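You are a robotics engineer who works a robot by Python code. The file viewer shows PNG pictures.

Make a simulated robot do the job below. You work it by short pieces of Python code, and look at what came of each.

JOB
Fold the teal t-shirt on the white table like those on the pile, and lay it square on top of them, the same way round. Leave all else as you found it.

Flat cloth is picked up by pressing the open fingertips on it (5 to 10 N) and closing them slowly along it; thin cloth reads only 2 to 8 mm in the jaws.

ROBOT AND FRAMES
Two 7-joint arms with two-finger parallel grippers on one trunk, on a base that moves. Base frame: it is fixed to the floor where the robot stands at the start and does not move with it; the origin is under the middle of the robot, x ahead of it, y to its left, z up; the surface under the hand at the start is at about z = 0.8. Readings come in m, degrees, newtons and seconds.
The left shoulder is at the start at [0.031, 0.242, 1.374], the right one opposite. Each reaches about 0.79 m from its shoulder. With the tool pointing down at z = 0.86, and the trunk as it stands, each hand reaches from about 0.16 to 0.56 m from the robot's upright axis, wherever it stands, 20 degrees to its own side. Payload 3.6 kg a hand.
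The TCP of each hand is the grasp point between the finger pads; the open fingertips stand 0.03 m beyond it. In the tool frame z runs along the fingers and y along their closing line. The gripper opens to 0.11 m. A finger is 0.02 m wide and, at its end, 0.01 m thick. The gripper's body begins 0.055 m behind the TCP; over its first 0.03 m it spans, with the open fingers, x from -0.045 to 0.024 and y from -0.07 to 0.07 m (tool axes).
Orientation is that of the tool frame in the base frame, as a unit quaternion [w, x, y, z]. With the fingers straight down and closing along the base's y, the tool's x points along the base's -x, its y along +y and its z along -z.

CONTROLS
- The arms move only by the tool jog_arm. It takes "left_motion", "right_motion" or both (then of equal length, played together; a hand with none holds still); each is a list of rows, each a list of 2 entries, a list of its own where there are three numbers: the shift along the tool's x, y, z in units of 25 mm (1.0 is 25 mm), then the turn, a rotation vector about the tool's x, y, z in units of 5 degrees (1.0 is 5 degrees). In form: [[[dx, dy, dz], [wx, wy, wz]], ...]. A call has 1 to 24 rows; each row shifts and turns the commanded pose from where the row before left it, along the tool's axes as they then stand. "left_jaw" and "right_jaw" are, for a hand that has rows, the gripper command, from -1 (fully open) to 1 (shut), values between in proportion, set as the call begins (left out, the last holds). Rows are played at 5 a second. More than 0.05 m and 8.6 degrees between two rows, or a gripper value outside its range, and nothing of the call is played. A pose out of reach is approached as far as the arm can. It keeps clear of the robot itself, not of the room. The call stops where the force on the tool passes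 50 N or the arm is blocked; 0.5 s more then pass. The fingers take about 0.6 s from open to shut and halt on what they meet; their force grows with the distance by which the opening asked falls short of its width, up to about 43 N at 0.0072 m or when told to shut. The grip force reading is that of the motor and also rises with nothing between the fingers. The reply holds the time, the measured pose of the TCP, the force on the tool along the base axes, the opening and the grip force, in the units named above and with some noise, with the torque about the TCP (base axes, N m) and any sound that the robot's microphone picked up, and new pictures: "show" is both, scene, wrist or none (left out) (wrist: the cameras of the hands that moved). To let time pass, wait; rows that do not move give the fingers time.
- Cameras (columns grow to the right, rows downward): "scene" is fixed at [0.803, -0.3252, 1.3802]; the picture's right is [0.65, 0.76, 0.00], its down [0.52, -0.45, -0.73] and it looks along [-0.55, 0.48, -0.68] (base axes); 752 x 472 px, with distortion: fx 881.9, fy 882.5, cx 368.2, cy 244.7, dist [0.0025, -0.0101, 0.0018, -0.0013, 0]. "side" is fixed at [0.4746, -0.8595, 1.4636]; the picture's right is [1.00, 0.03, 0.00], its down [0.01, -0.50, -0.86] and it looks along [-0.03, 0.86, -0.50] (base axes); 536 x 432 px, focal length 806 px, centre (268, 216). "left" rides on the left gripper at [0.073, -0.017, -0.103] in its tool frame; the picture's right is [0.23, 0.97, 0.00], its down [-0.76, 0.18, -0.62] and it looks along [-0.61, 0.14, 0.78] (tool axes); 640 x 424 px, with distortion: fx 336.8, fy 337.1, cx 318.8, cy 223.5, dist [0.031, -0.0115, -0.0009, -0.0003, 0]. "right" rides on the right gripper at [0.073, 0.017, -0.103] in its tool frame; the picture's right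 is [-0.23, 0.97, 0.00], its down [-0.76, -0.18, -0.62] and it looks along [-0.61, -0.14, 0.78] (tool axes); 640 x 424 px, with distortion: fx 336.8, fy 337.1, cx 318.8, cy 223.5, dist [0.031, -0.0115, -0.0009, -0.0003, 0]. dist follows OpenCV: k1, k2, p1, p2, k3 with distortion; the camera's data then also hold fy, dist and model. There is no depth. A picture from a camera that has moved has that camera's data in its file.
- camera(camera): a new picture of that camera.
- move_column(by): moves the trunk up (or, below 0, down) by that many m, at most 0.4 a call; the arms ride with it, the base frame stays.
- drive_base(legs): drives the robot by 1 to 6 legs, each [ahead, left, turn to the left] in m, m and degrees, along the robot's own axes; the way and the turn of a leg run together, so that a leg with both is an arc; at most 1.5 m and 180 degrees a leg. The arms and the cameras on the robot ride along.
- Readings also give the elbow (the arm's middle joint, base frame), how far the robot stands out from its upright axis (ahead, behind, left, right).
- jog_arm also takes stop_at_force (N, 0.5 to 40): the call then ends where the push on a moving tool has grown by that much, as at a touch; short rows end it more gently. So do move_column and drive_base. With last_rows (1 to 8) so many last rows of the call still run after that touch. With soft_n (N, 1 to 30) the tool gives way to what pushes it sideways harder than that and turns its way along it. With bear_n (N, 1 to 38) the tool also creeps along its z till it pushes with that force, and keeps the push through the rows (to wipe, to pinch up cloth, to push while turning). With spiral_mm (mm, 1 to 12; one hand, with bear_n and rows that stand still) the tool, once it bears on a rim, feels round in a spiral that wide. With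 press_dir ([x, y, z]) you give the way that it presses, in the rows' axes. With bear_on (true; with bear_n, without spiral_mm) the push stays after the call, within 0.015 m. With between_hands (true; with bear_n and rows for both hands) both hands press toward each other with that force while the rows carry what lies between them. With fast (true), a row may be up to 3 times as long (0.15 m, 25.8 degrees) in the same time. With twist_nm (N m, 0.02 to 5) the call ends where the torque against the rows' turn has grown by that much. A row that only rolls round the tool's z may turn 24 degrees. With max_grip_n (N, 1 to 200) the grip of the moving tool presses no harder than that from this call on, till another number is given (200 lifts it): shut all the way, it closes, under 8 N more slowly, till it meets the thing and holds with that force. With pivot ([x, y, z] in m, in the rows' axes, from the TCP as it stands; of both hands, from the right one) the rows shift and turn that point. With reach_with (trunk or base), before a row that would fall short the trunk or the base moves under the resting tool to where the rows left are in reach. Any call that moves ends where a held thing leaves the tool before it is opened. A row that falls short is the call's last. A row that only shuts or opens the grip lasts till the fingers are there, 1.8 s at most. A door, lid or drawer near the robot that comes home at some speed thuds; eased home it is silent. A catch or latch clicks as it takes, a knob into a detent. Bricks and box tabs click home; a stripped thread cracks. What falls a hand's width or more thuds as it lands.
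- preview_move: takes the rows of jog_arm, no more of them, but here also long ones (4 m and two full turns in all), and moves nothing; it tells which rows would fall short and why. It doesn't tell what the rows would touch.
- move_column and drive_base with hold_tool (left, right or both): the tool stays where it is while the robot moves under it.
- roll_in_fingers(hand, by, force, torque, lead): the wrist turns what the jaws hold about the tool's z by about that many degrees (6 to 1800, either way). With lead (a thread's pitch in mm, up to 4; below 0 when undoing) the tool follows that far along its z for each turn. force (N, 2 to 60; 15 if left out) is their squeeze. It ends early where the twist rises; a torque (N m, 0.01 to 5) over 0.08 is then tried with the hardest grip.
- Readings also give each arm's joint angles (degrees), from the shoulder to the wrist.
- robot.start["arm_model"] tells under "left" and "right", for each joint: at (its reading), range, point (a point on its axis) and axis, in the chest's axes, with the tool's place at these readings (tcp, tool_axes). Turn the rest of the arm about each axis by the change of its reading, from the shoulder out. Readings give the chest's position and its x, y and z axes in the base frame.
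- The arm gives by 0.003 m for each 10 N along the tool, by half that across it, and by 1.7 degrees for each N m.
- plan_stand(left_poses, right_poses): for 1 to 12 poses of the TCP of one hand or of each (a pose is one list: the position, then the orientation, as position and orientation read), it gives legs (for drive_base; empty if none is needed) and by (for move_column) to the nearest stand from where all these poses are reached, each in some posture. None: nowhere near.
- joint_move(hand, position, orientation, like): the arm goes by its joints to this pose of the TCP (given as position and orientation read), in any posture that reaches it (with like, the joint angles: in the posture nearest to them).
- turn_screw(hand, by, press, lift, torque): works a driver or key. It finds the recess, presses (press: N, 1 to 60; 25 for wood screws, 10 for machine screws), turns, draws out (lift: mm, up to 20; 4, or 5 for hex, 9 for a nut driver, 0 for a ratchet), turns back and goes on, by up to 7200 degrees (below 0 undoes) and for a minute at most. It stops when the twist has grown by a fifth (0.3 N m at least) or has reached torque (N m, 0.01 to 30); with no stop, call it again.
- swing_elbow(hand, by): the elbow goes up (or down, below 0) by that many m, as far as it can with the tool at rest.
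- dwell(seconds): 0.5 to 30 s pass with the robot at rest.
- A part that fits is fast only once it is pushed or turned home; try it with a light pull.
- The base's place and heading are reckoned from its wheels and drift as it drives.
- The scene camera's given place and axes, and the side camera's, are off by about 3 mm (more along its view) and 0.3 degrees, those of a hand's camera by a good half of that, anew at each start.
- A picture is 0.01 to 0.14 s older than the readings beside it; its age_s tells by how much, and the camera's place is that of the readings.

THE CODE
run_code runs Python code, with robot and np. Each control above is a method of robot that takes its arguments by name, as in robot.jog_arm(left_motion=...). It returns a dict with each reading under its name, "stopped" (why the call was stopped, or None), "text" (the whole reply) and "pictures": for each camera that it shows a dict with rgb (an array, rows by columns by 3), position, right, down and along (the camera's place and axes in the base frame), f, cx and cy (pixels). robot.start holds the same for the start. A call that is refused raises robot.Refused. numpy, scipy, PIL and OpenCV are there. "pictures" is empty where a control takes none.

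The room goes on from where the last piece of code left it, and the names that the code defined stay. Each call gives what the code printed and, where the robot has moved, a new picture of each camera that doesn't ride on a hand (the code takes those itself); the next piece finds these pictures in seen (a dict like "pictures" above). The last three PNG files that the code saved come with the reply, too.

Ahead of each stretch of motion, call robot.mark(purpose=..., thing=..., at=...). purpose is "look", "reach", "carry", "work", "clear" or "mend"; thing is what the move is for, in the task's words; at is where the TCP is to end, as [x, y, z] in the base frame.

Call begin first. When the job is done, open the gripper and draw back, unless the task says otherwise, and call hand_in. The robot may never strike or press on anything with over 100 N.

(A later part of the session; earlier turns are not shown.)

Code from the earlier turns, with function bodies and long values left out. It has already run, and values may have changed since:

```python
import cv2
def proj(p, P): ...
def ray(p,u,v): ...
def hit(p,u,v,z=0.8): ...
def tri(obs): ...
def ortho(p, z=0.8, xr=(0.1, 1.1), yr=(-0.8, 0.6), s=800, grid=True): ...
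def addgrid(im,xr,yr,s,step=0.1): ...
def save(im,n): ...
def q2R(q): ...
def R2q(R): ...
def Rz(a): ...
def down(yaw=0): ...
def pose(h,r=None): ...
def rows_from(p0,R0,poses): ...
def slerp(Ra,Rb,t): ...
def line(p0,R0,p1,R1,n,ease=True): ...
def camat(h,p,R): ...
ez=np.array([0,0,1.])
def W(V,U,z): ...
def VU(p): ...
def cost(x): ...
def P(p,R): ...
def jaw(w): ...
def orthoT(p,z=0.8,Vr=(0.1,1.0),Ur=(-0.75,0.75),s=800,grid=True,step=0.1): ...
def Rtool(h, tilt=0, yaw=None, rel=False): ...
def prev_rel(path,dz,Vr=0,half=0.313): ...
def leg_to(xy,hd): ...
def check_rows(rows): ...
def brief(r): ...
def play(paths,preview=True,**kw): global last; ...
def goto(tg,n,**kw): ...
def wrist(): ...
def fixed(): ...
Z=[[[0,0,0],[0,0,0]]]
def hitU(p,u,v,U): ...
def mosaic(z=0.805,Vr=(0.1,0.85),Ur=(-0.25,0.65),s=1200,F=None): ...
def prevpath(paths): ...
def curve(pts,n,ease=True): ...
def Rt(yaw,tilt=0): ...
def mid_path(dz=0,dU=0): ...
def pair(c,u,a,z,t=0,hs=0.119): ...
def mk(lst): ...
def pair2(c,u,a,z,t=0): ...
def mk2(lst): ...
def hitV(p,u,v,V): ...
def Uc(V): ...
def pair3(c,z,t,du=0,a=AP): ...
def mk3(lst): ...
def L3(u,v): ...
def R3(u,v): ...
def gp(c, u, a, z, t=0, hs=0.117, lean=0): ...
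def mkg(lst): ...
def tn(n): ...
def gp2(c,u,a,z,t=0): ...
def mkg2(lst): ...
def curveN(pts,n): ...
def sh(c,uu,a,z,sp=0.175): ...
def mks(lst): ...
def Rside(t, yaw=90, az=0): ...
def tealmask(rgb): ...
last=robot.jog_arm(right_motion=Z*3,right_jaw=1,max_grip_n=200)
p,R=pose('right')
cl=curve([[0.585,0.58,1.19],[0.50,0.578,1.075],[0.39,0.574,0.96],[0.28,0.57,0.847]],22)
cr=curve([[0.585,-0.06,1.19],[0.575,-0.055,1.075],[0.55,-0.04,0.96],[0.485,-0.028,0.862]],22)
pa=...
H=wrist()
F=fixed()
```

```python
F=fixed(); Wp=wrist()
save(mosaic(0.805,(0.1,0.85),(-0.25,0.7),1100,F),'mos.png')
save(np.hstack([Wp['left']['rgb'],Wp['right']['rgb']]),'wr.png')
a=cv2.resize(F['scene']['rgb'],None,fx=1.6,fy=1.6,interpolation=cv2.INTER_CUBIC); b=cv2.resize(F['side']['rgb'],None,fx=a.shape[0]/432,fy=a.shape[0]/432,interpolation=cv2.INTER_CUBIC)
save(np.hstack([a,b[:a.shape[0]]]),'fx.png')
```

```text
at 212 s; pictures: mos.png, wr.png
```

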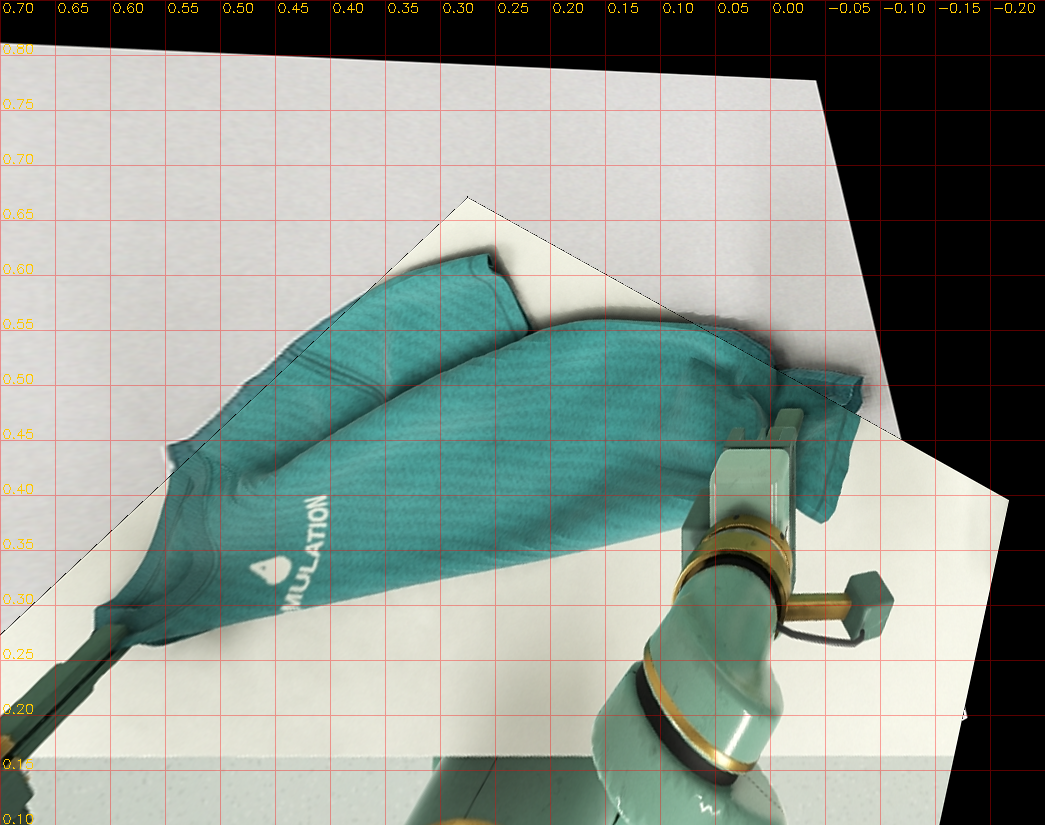

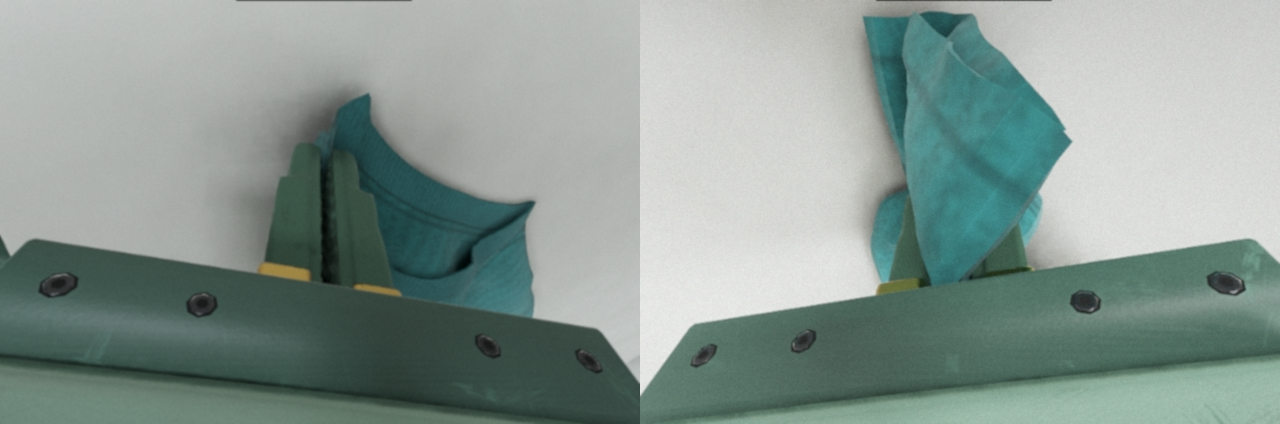

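```python
save(cv2.resize(F['scene']['rgb'],None,fx=1.8,fy=1.8,interpolation=cv2.INTER_CUBIC),'sc.png')
save(cv2.resize(F['side']['rgb'],None,fx=2.4,fy=2.4,interpolation=cv2.INTER_CUBIC),'sd.png')
save(cv2.resize(Wp['right']['rgb'][0:330,150:500],None,fx=3,fy=3,interpolation=cv2.INTER_CUBIC),'wrr.png')
```

```text
at 212 s; pictures: sc.png, sd.png, wrr.png
```

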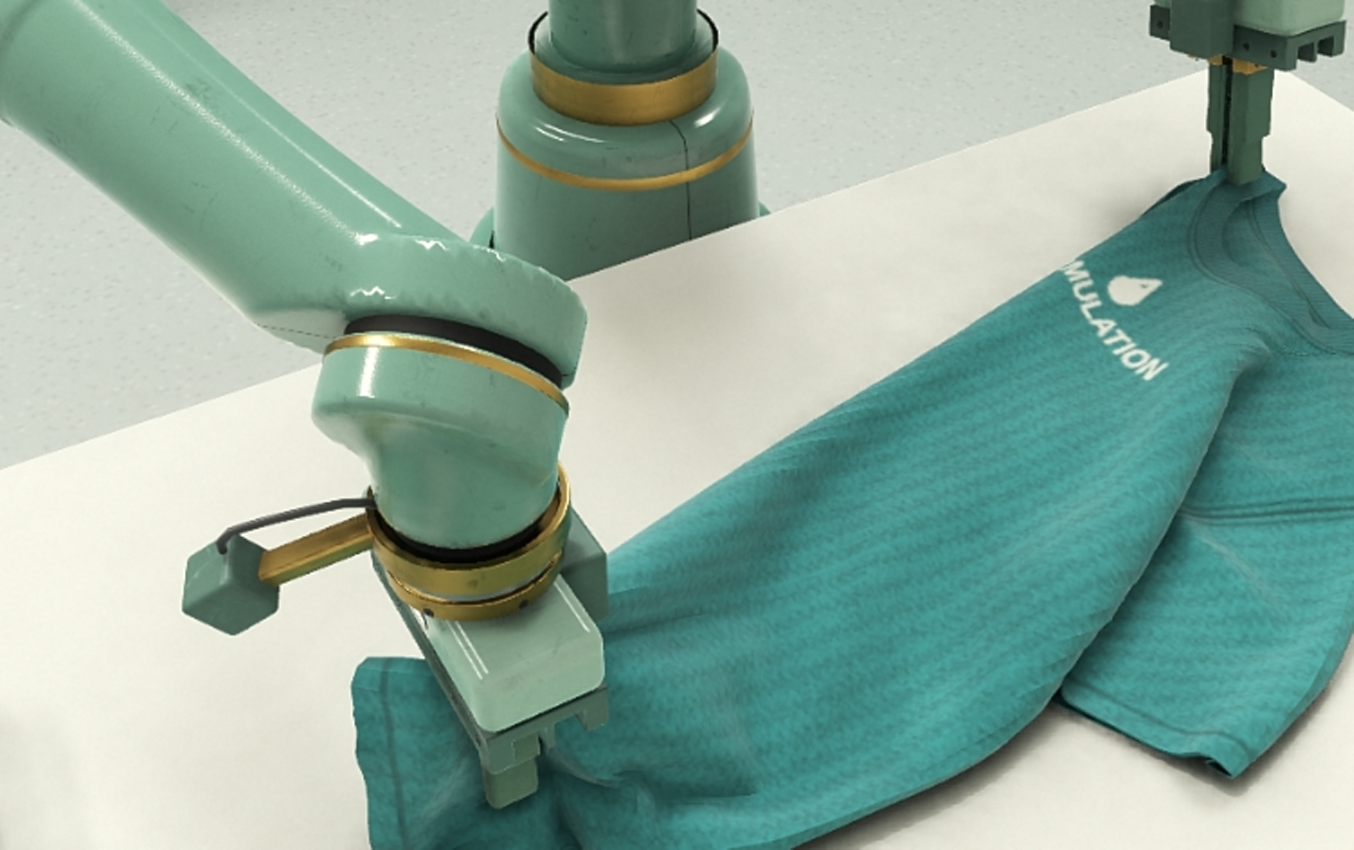

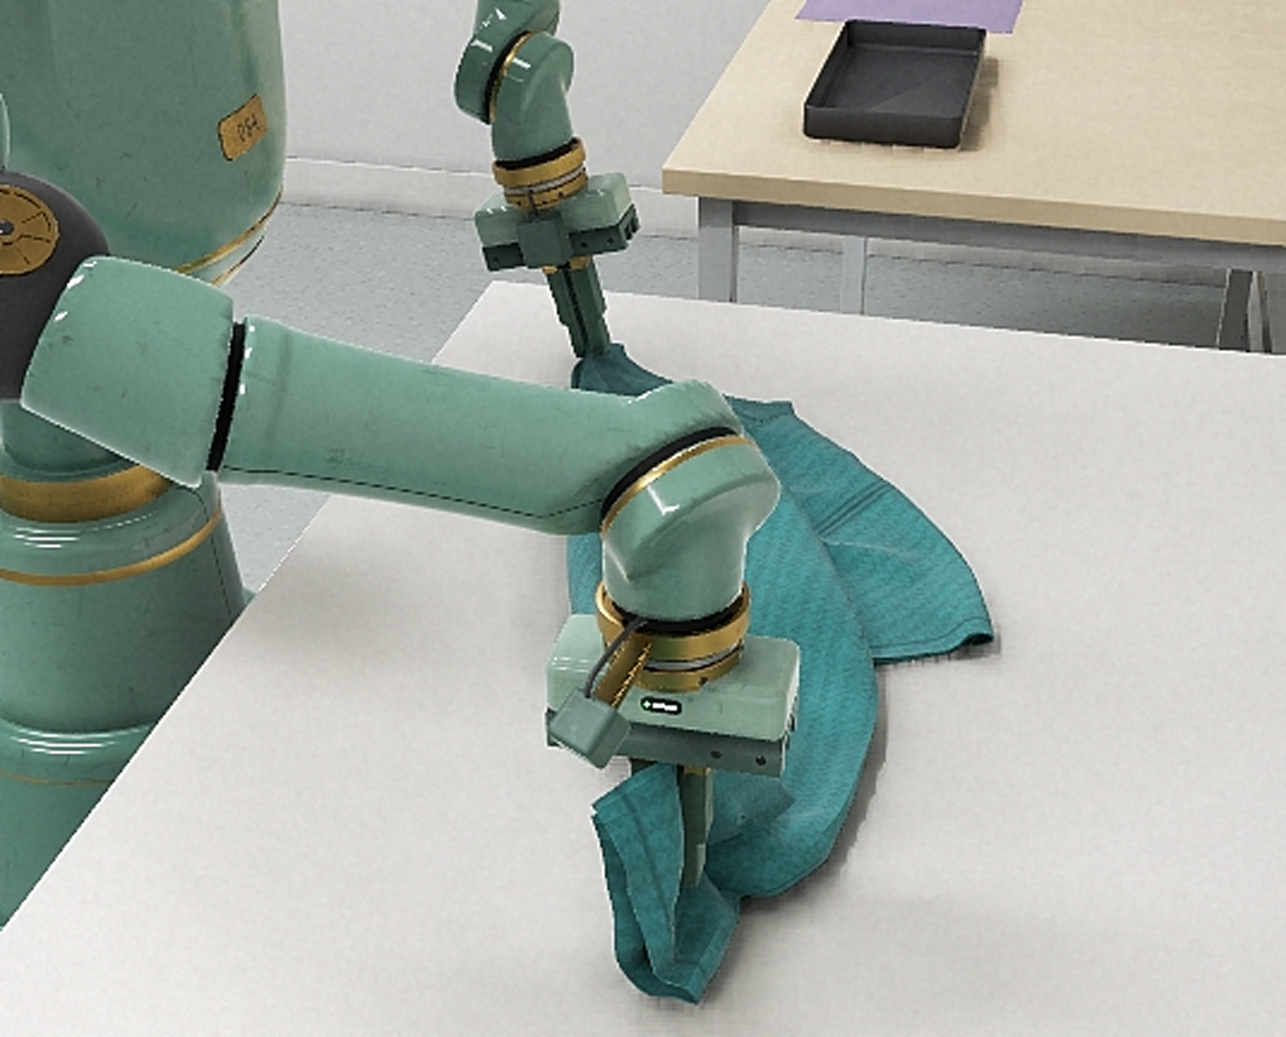

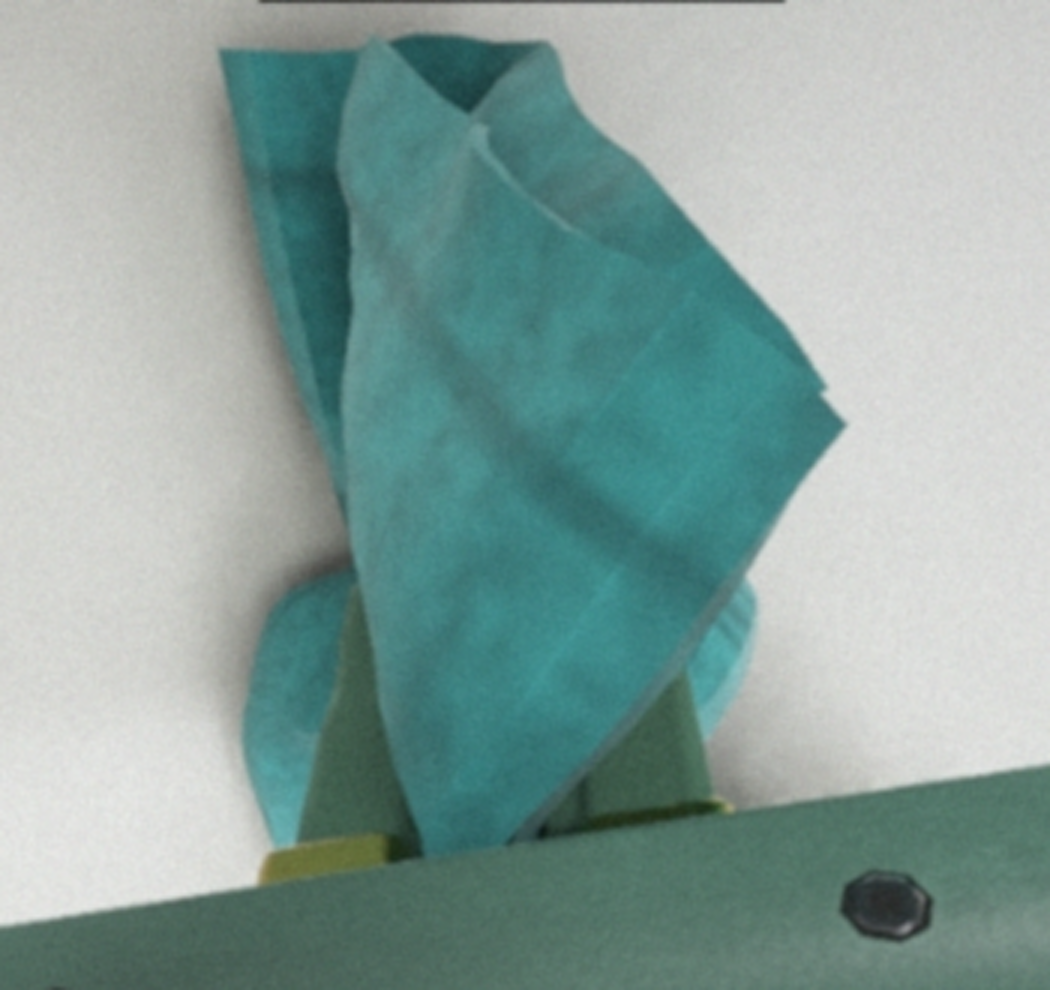

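```python
R_=Wp['right']; 
for nm,obs in {
 'ridge top':[(R_,431.7,141.7),(F['side'],595/2.4,810/2.4),(F['scene'],358/1.8,660/1.8)],
 'cornerA':[(R_,223,16.7),(F['side'],697/2.4,1000/2.4)],
 'cornerB':[(R_,223,16.7),(F['side'],740/2.4,905/2.4)],
 'bendL':[(R_,275,12.7),(F['side'],660/2.4,960/2.4)],
 'bendR':[(R_,333,14),(F['side'],620/2.4,960/2.4)],
}.items():
    X,e=tri(obs); print(nm,np.round(VU(X),3),e)
print(VU(hit(R_,223,16.7,0.803)))
save(cv2.resize(F['side']['rgb'][290:432,220:380],None,fx=7,fy=7,interpolation=cv2.INTER_CUBIC),'sd.png')
save(orthoT(F['side'],0.805,(0.3,0.7),(0.2,0.65),2400,step=0.05),'o1.png')
save(orthoT(F['scene'],0.805,(0.3,0.7),(0.2,0.65),2400,step=0.05),'o2.png')
```

```text
ridge top [ 0.453 -0.067  0.899] [array([-9.4, -6.5]), array([-1.6, -1.5]), array([1.4, 0.2])]
cornerA [ 0.509 -0.09   0.812] [array([-0.5,  0.5]), array([-0.2,  0.1])]
cornerB [ 0.512 -0.086  0.861] [array([-43. ,  42.1]), array([-14.5,   4.9])]
bendL [ 0.488 -0.087  0.83 ] [array([-5.5,  4.8]), array([-2.1,  0.5])]
bendR [ 0.468 -0.082  0.821] [array([-4.1,  2.7]), array([-1.4,  0.1])]
[ 0.51121969 -0.08894913  0.803     ]
at 212 s; pictures: sd.png, o1.png, o2.png
```

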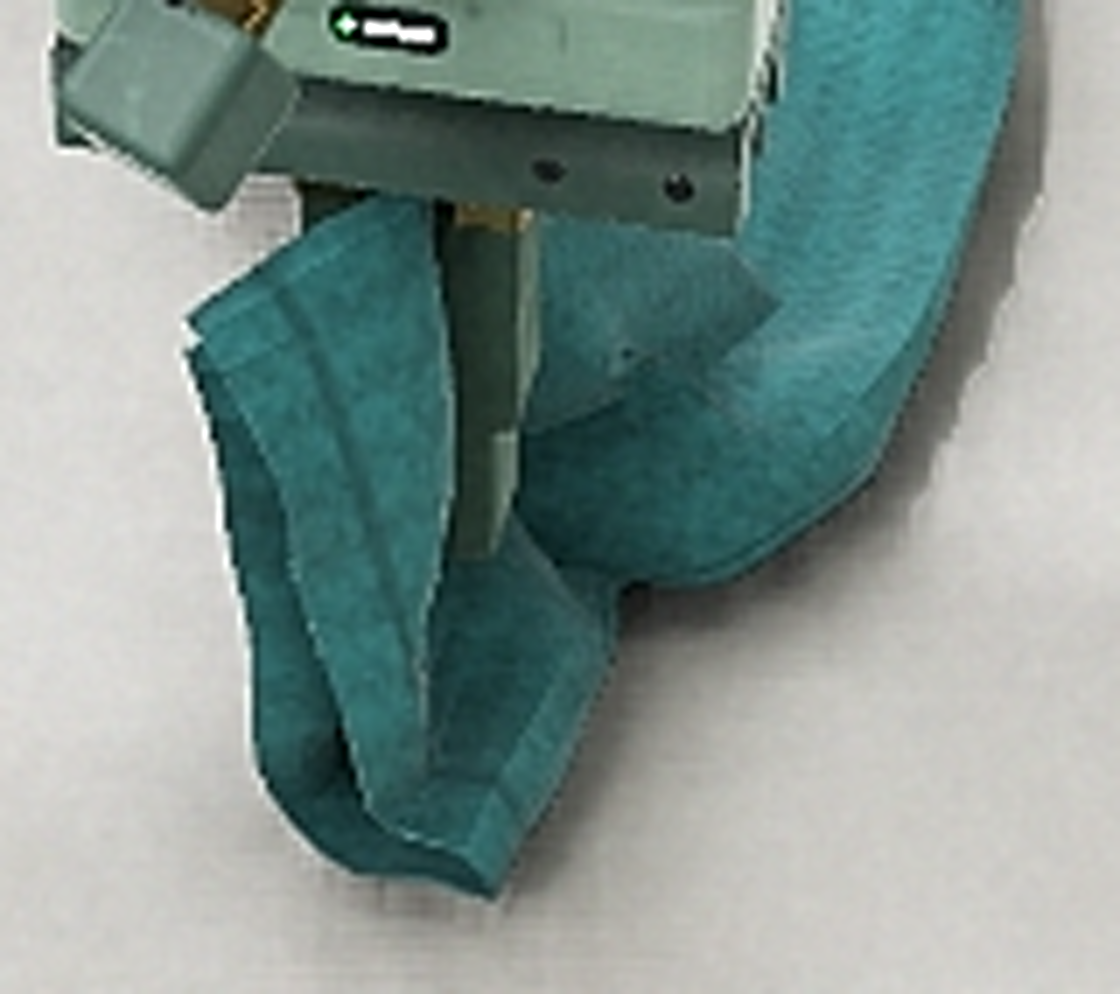

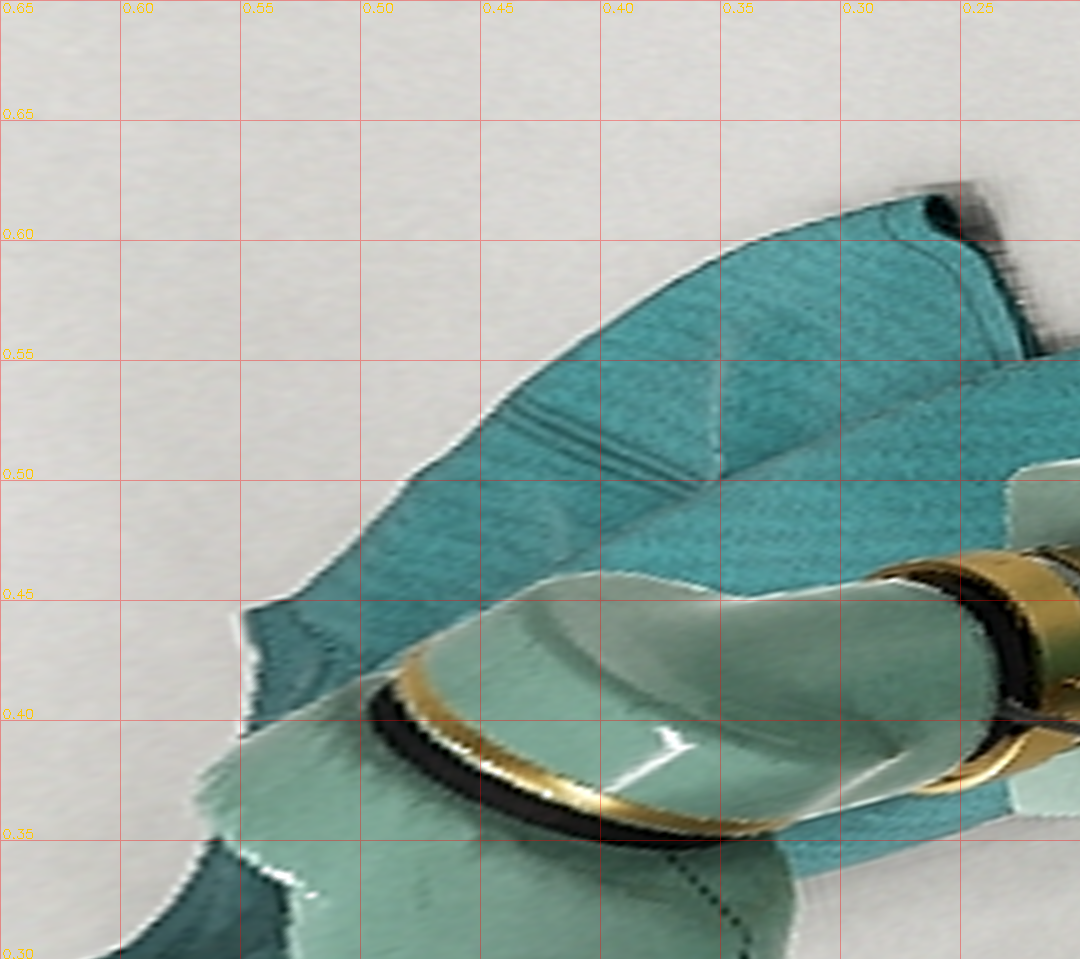

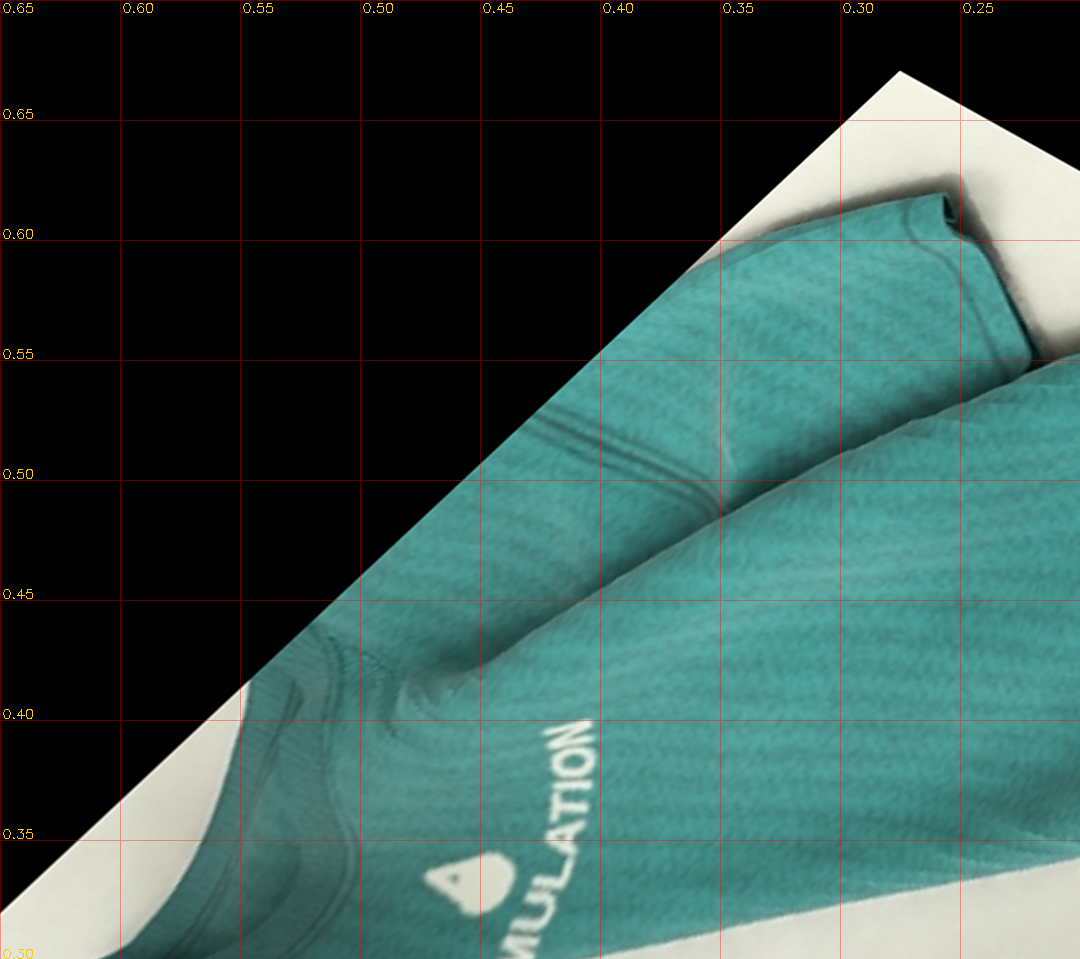

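```python
P0=robot.start['pictures']; print(P0.keys())
save(mosaic(0.805,(0.1,1.05),(-0.2,0.7),1200,{'scene':P0['scene'],'side':P0['side']}),'m0.png')
```

```text
dict_keys(['scene', 'right', 'left', 'side'])
at 212 s; pictures: m0.png
```

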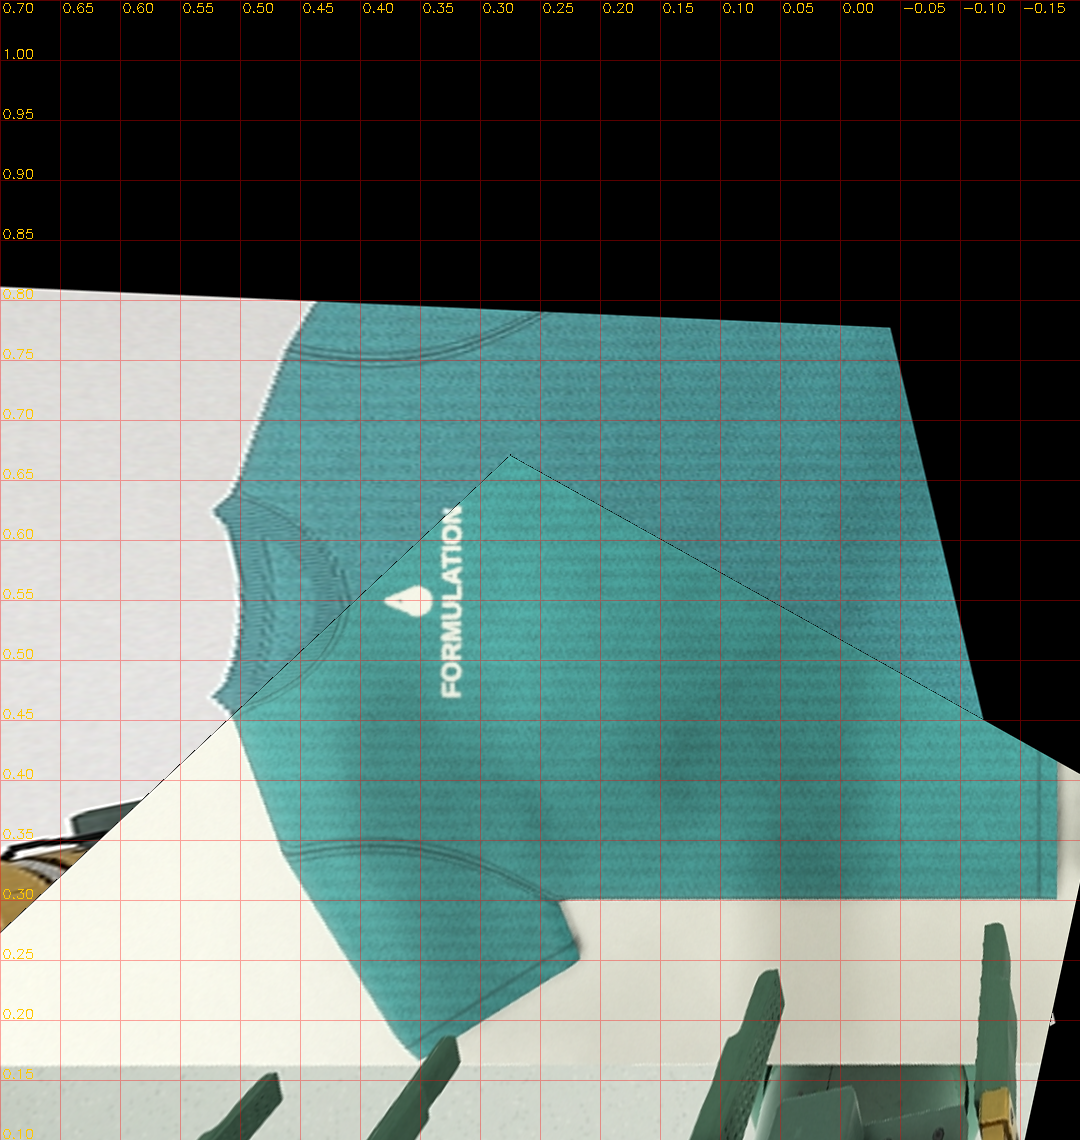

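```python
robot.mark(purpose="mend",thing="teal t-shirt (far shoulder)",at=W(0.465,0.472,0.833).tolist())
pl,Rl=pose('left'); pr,Rr=pose('right')
RL1=Rtool('left',0,-116)
c=curve([VU(pl),(0.295,0.565,0.882),(0.38,0.52,0.905),(0.465,0.472,0.885)],10)
L=[(pl,Rl)]*2+[(W(*c[i]),slerp(Rl,RL1,t)) for i,t in enumerate(tn(10))]
Rr_=line(pr,Rr,pr-0.018*ez,Rr,4); Rr_=Rr_+[Rr_[-1]]*8
r=play({'left':L,'right':Rr_},left_jaw=jaw(0.05))
Wp=wrist(); F=fixed()
save(np.hstack([Wp['left']['rgb'],Wp['right']['rgb']]),'wr.png')
save(orthoT(Wp['left'],0.805,(0.35,0.62),(0.36,0.63),3000,step=0.025),'o1.png')
save(cv2.resize(F['side']['rgb'][290:432,220:380],None,fx=6,fy=6,interpolation=cv2.INTER_CUBIC),'sd.png')
```

```text
left 12 (0.033, 3.8)
right 12 (0.005, 0.0)
t 214.6 stopped: None
left [0.4649 0.4709 0.8844] F [-0.1 -0.   0.2] w 0.0496 g 0.1 j [69.2, 28.5, -107.6, 74.8, 94.2, -68.0, -43.9] elb [0.3  0.65 1.23]
right [ 0.4849 -0.0279  0.846 ] F [-0.5 -0.7  3.4] w 0.0067 g 37.5 j [42.1, 31.5, -57.7, 58.3, 77.4, -82.8, -45.3] elb [ 0.23 -0.1   1.15]
at 215 s; pictures: scene, side, wr.png, o1.png, sd.png
```

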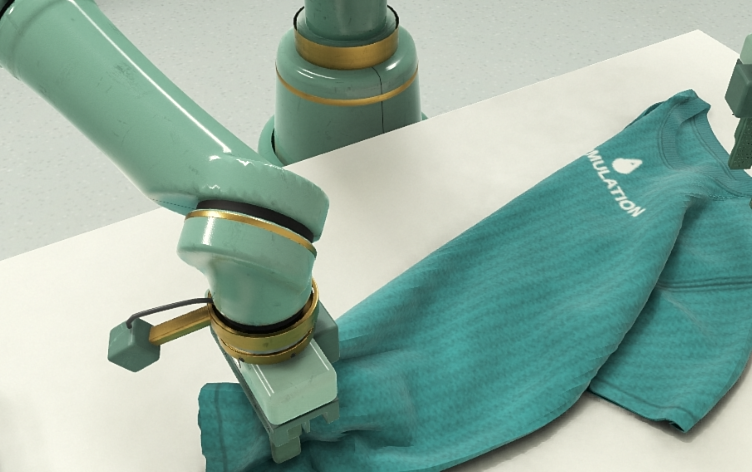

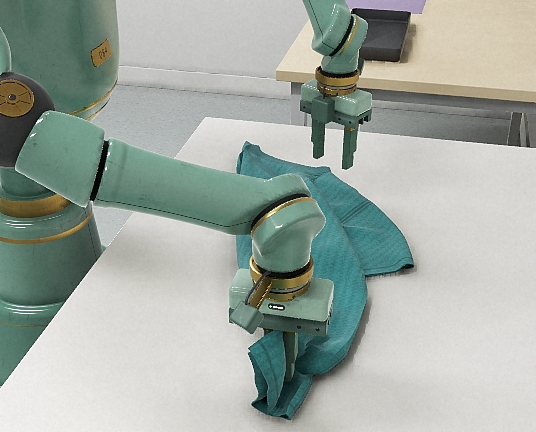

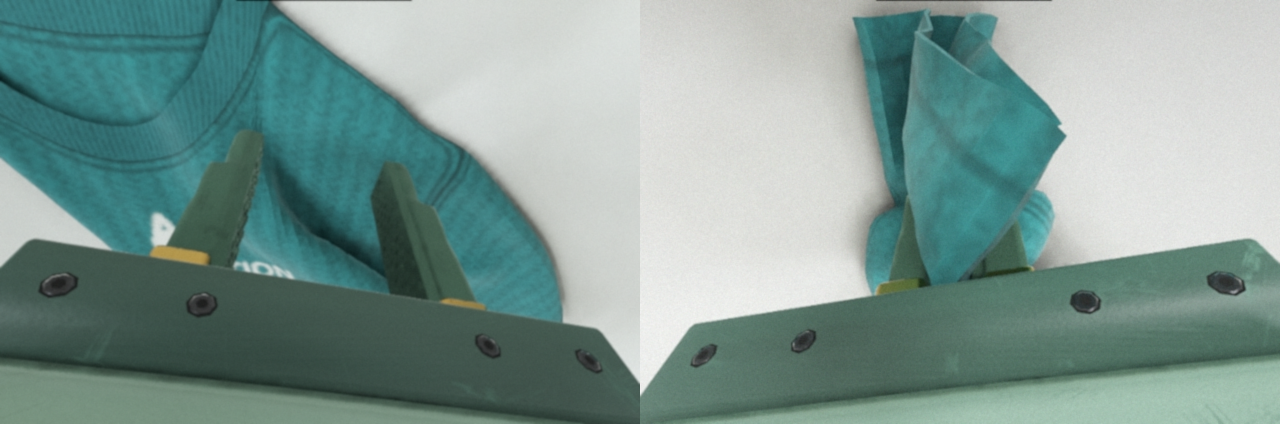

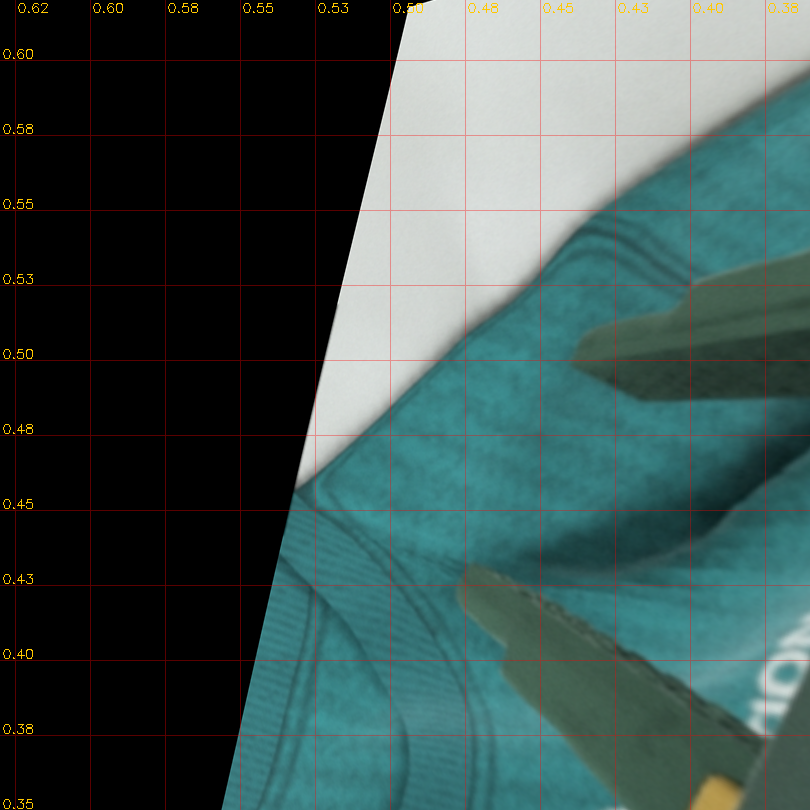

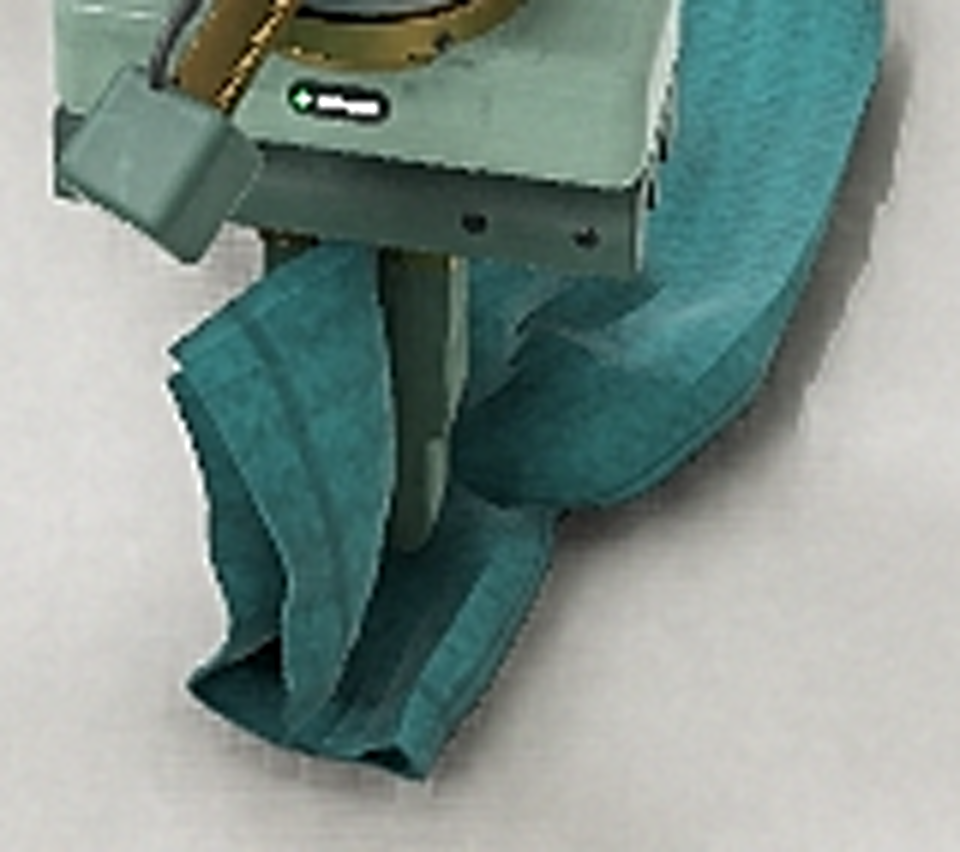

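```python
pl,Rl=pose('left'); pr,Rr=pose('right')
L=line(pl,Rl,W(0.473,0.479,0.845),RL1,6)
Rr_=[(pr+0.002*ez,Rr)]*2+line(pr+0.002*ez,Rr,W(0.478,-0.040,0.876),Rr,4)
r=play({'left':L,'right':Rr_},right_jaw=jaw(0.04),max_grip_n=35)
Wp=wrist(); F=fixed()
save(np.hstack([Wp['left']['rgb'],Wp['right']['rgb']]),'wr.png')
save(cv2.resize(F['side']['rgb'][290:432,220:380],None,fx=6,fy=6,interpolation=cv2.INTER_CUBIC),'sd.png')
```

```text
left 6 (0.009, 0.1)
right 6 (0.009, 0.0)
t 216.4 stopped: None
left [0.4728 0.4801 0.8448] F [-0.1 -0.1  0.2] w 0.0496 g 0.0 j [64.1, 25.0, -106.2, 64.1, 93.4, -63.9, -51.0] elb [0.3  0.63 1.21]
right [ 0.478  -0.041   0.8745] F [-0.3 -0.3  0. ] w 0.0397 g 0.1 j [41.7, 37.0, -56.9, 67.3, 80.6, -87.8, -40.9] elb [ 0.22 -0.13  1.16]
at 216 s; pictures: scene, side, wr.png, sd.png
```

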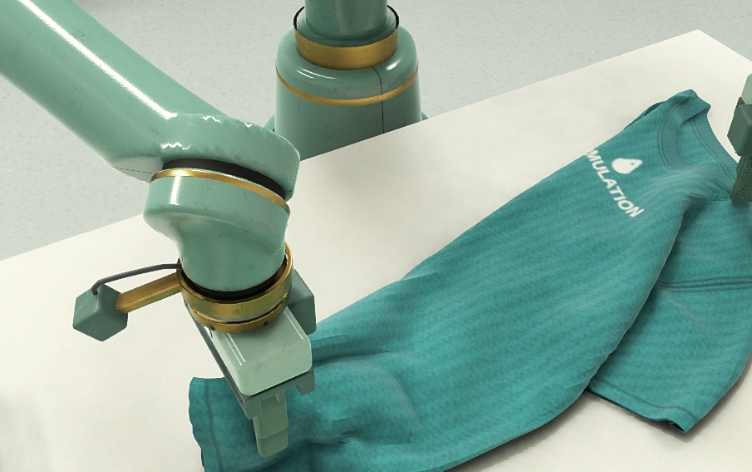

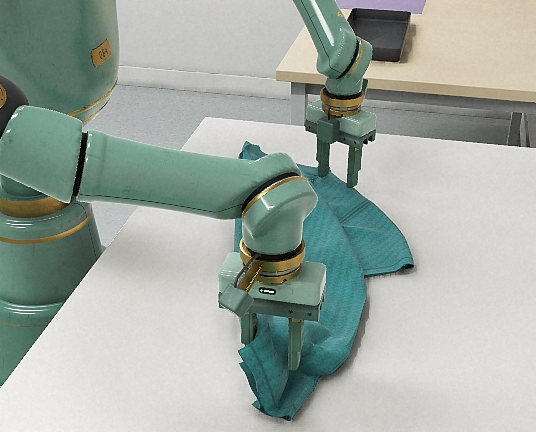

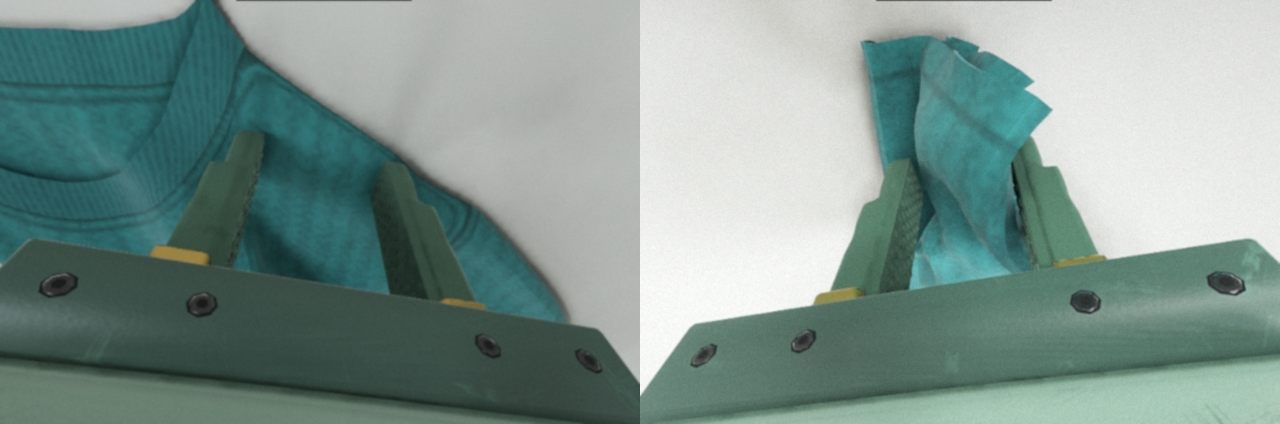

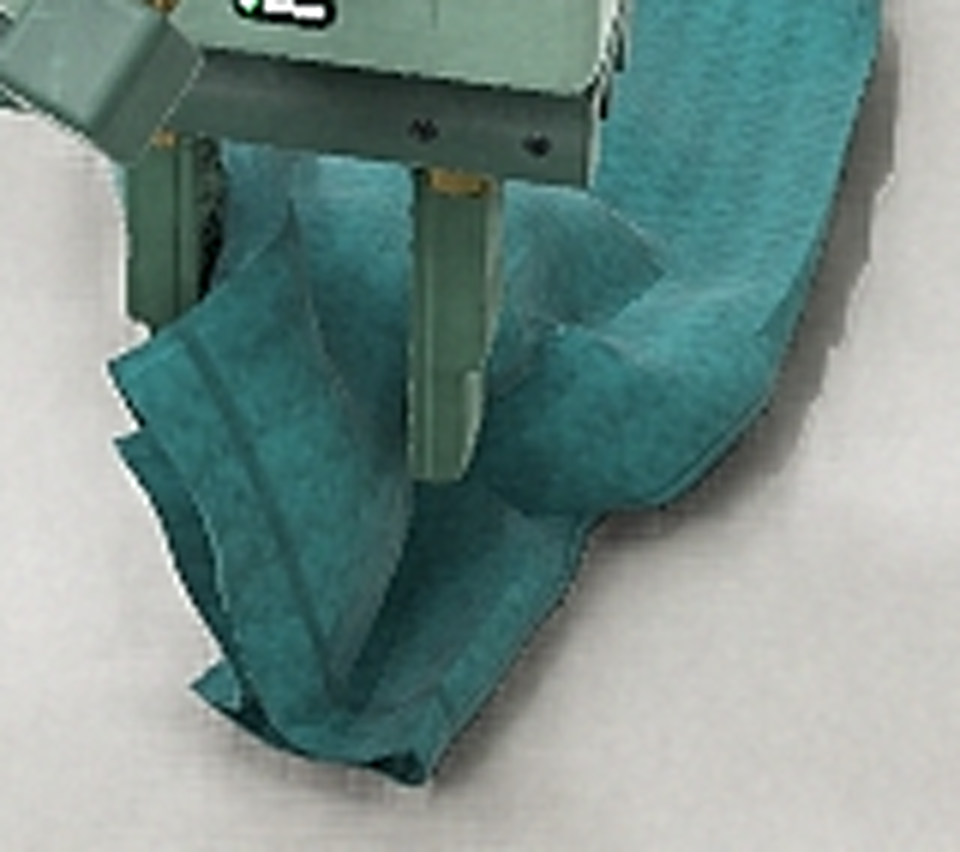

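```python
last=robot.jog_arm(right_motion=Z*5,right_jaw=1,max_grip_n=35); brief(last)
Wp=wrist(); F=fixed()
save(np.hstack([Wp['left']['rgb'],Wp['right']['rgb']]),'wr.png')
save(cv2.resize(F['side']['rgb'][290:432,220:380],None,fx=6,fy=6,interpolation=cv2.INTER_CUBIC),'sd.png')
```

```text
t 218.4 stopped: None
left [0.473  0.4801 0.8446] F [ 0.  -0.1  0. ] w 0.0496 g 0.1 j [64.0, 24.9, -106.2, 64.0, 93.4, -63.9, -51.1] elb [0.3  0.63 1.21]
right [ 0.4778 -0.0409  0.8748] F [-0.1 -0.   0.2] w 0.0052 g 41.8 j [41.7, 37.0, -56.8, 67.3, 80.8, -88.0, -40.9] elb [ 0.22 -0.13  1.16]
at 218 s; pictures: scene, side, wr.png, sd.png
```

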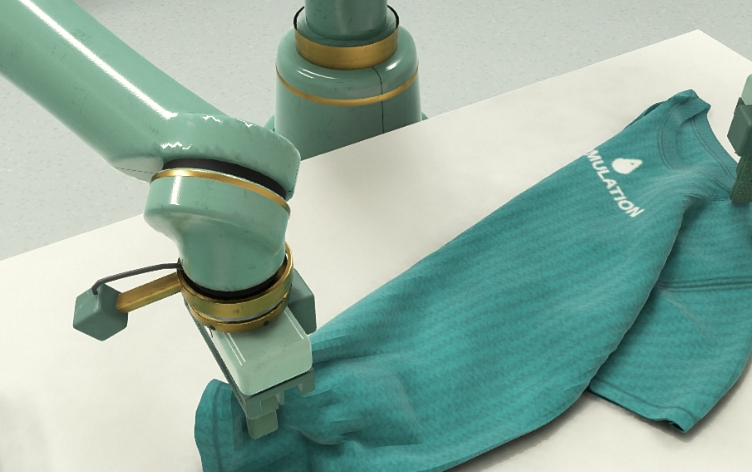

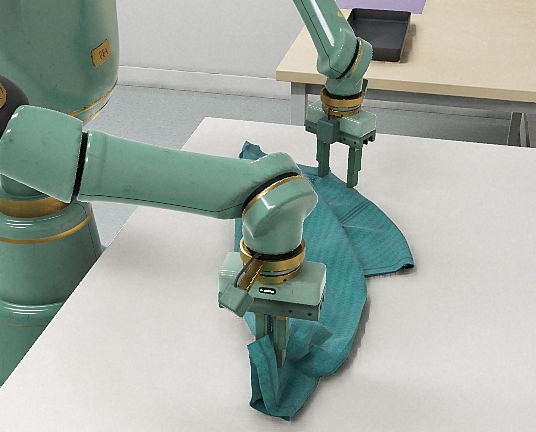

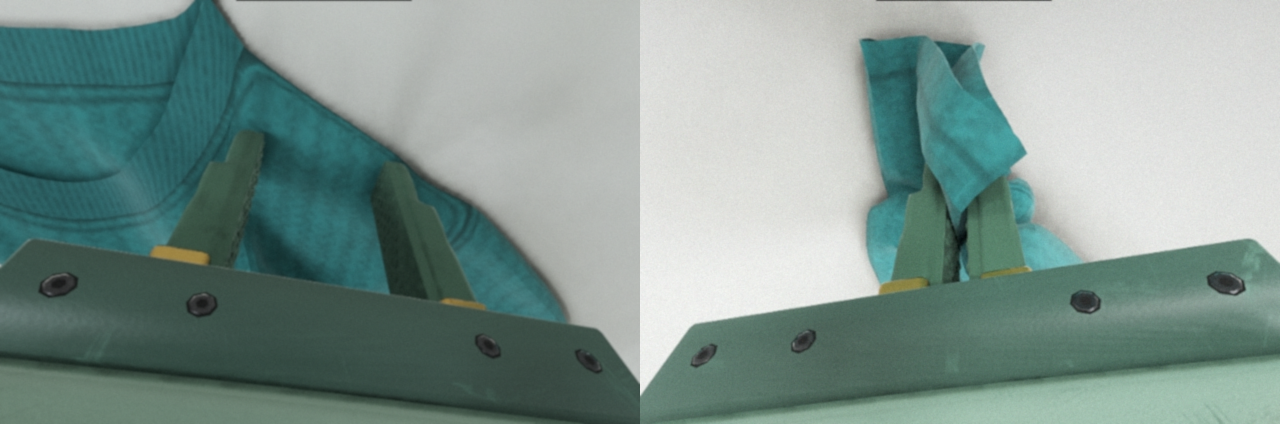

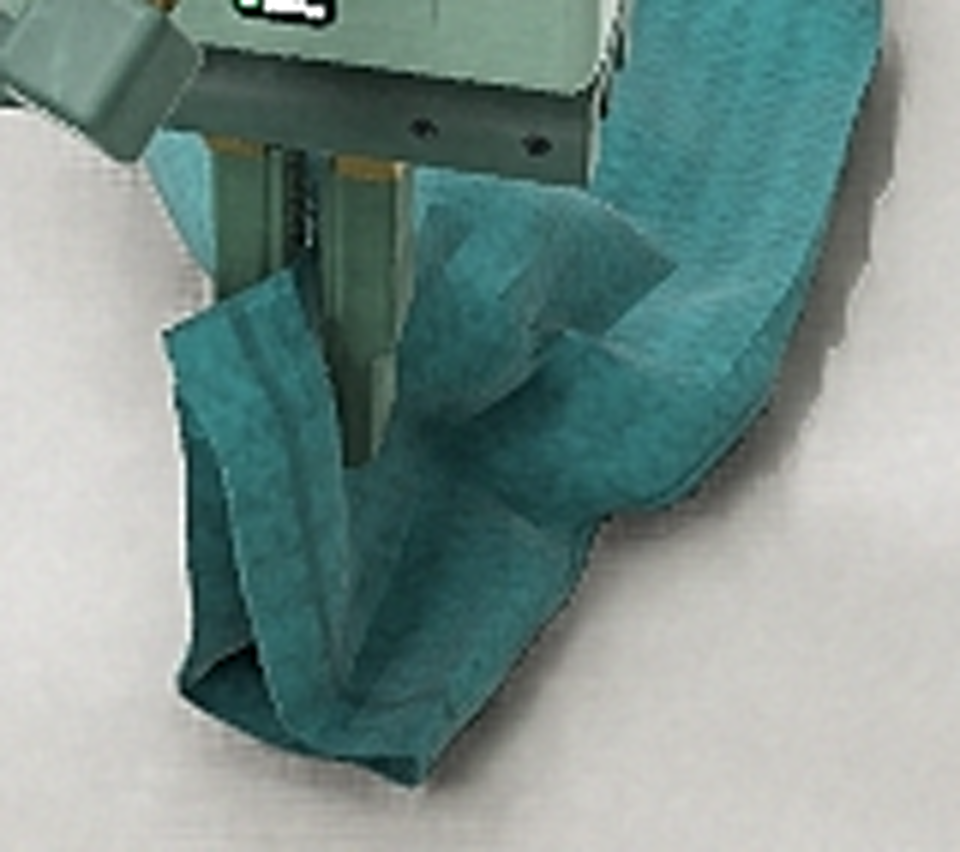

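```python
def enh(im,k):
    im=cv2.resize(im,None,fx=k,fy=k,interpolation=cv2.INTER_CUBIC).astype(float)
    g=im[...,1]; lo,hi=30,170
    return np.clip((g-lo)/(hi-lo)*255,0,255).astype(np.uint8)
def avg(cam,n=6):
    ps=[robot.camera(camera=cam)['pictures'][cam] for i in range(n)]
    p=dict(ps[-1]); p['rgb']=np.mean([q['rgb'].astype(float) for q in ps],0).astype(np.uint8); return p
A=avg('right',3); B=avg('side',3); C=avg('scene',2)
save(enh(A['rgb'][20:300,200:460],4),'a.png')
save(enh(B['rgb'][310:430,235:365],8),'b.png')
save(enh(C['rgb'][300:472,170:480],4),'c.png')
```

```text
at 218 s; pictures: a.png, b.png, c.png
```

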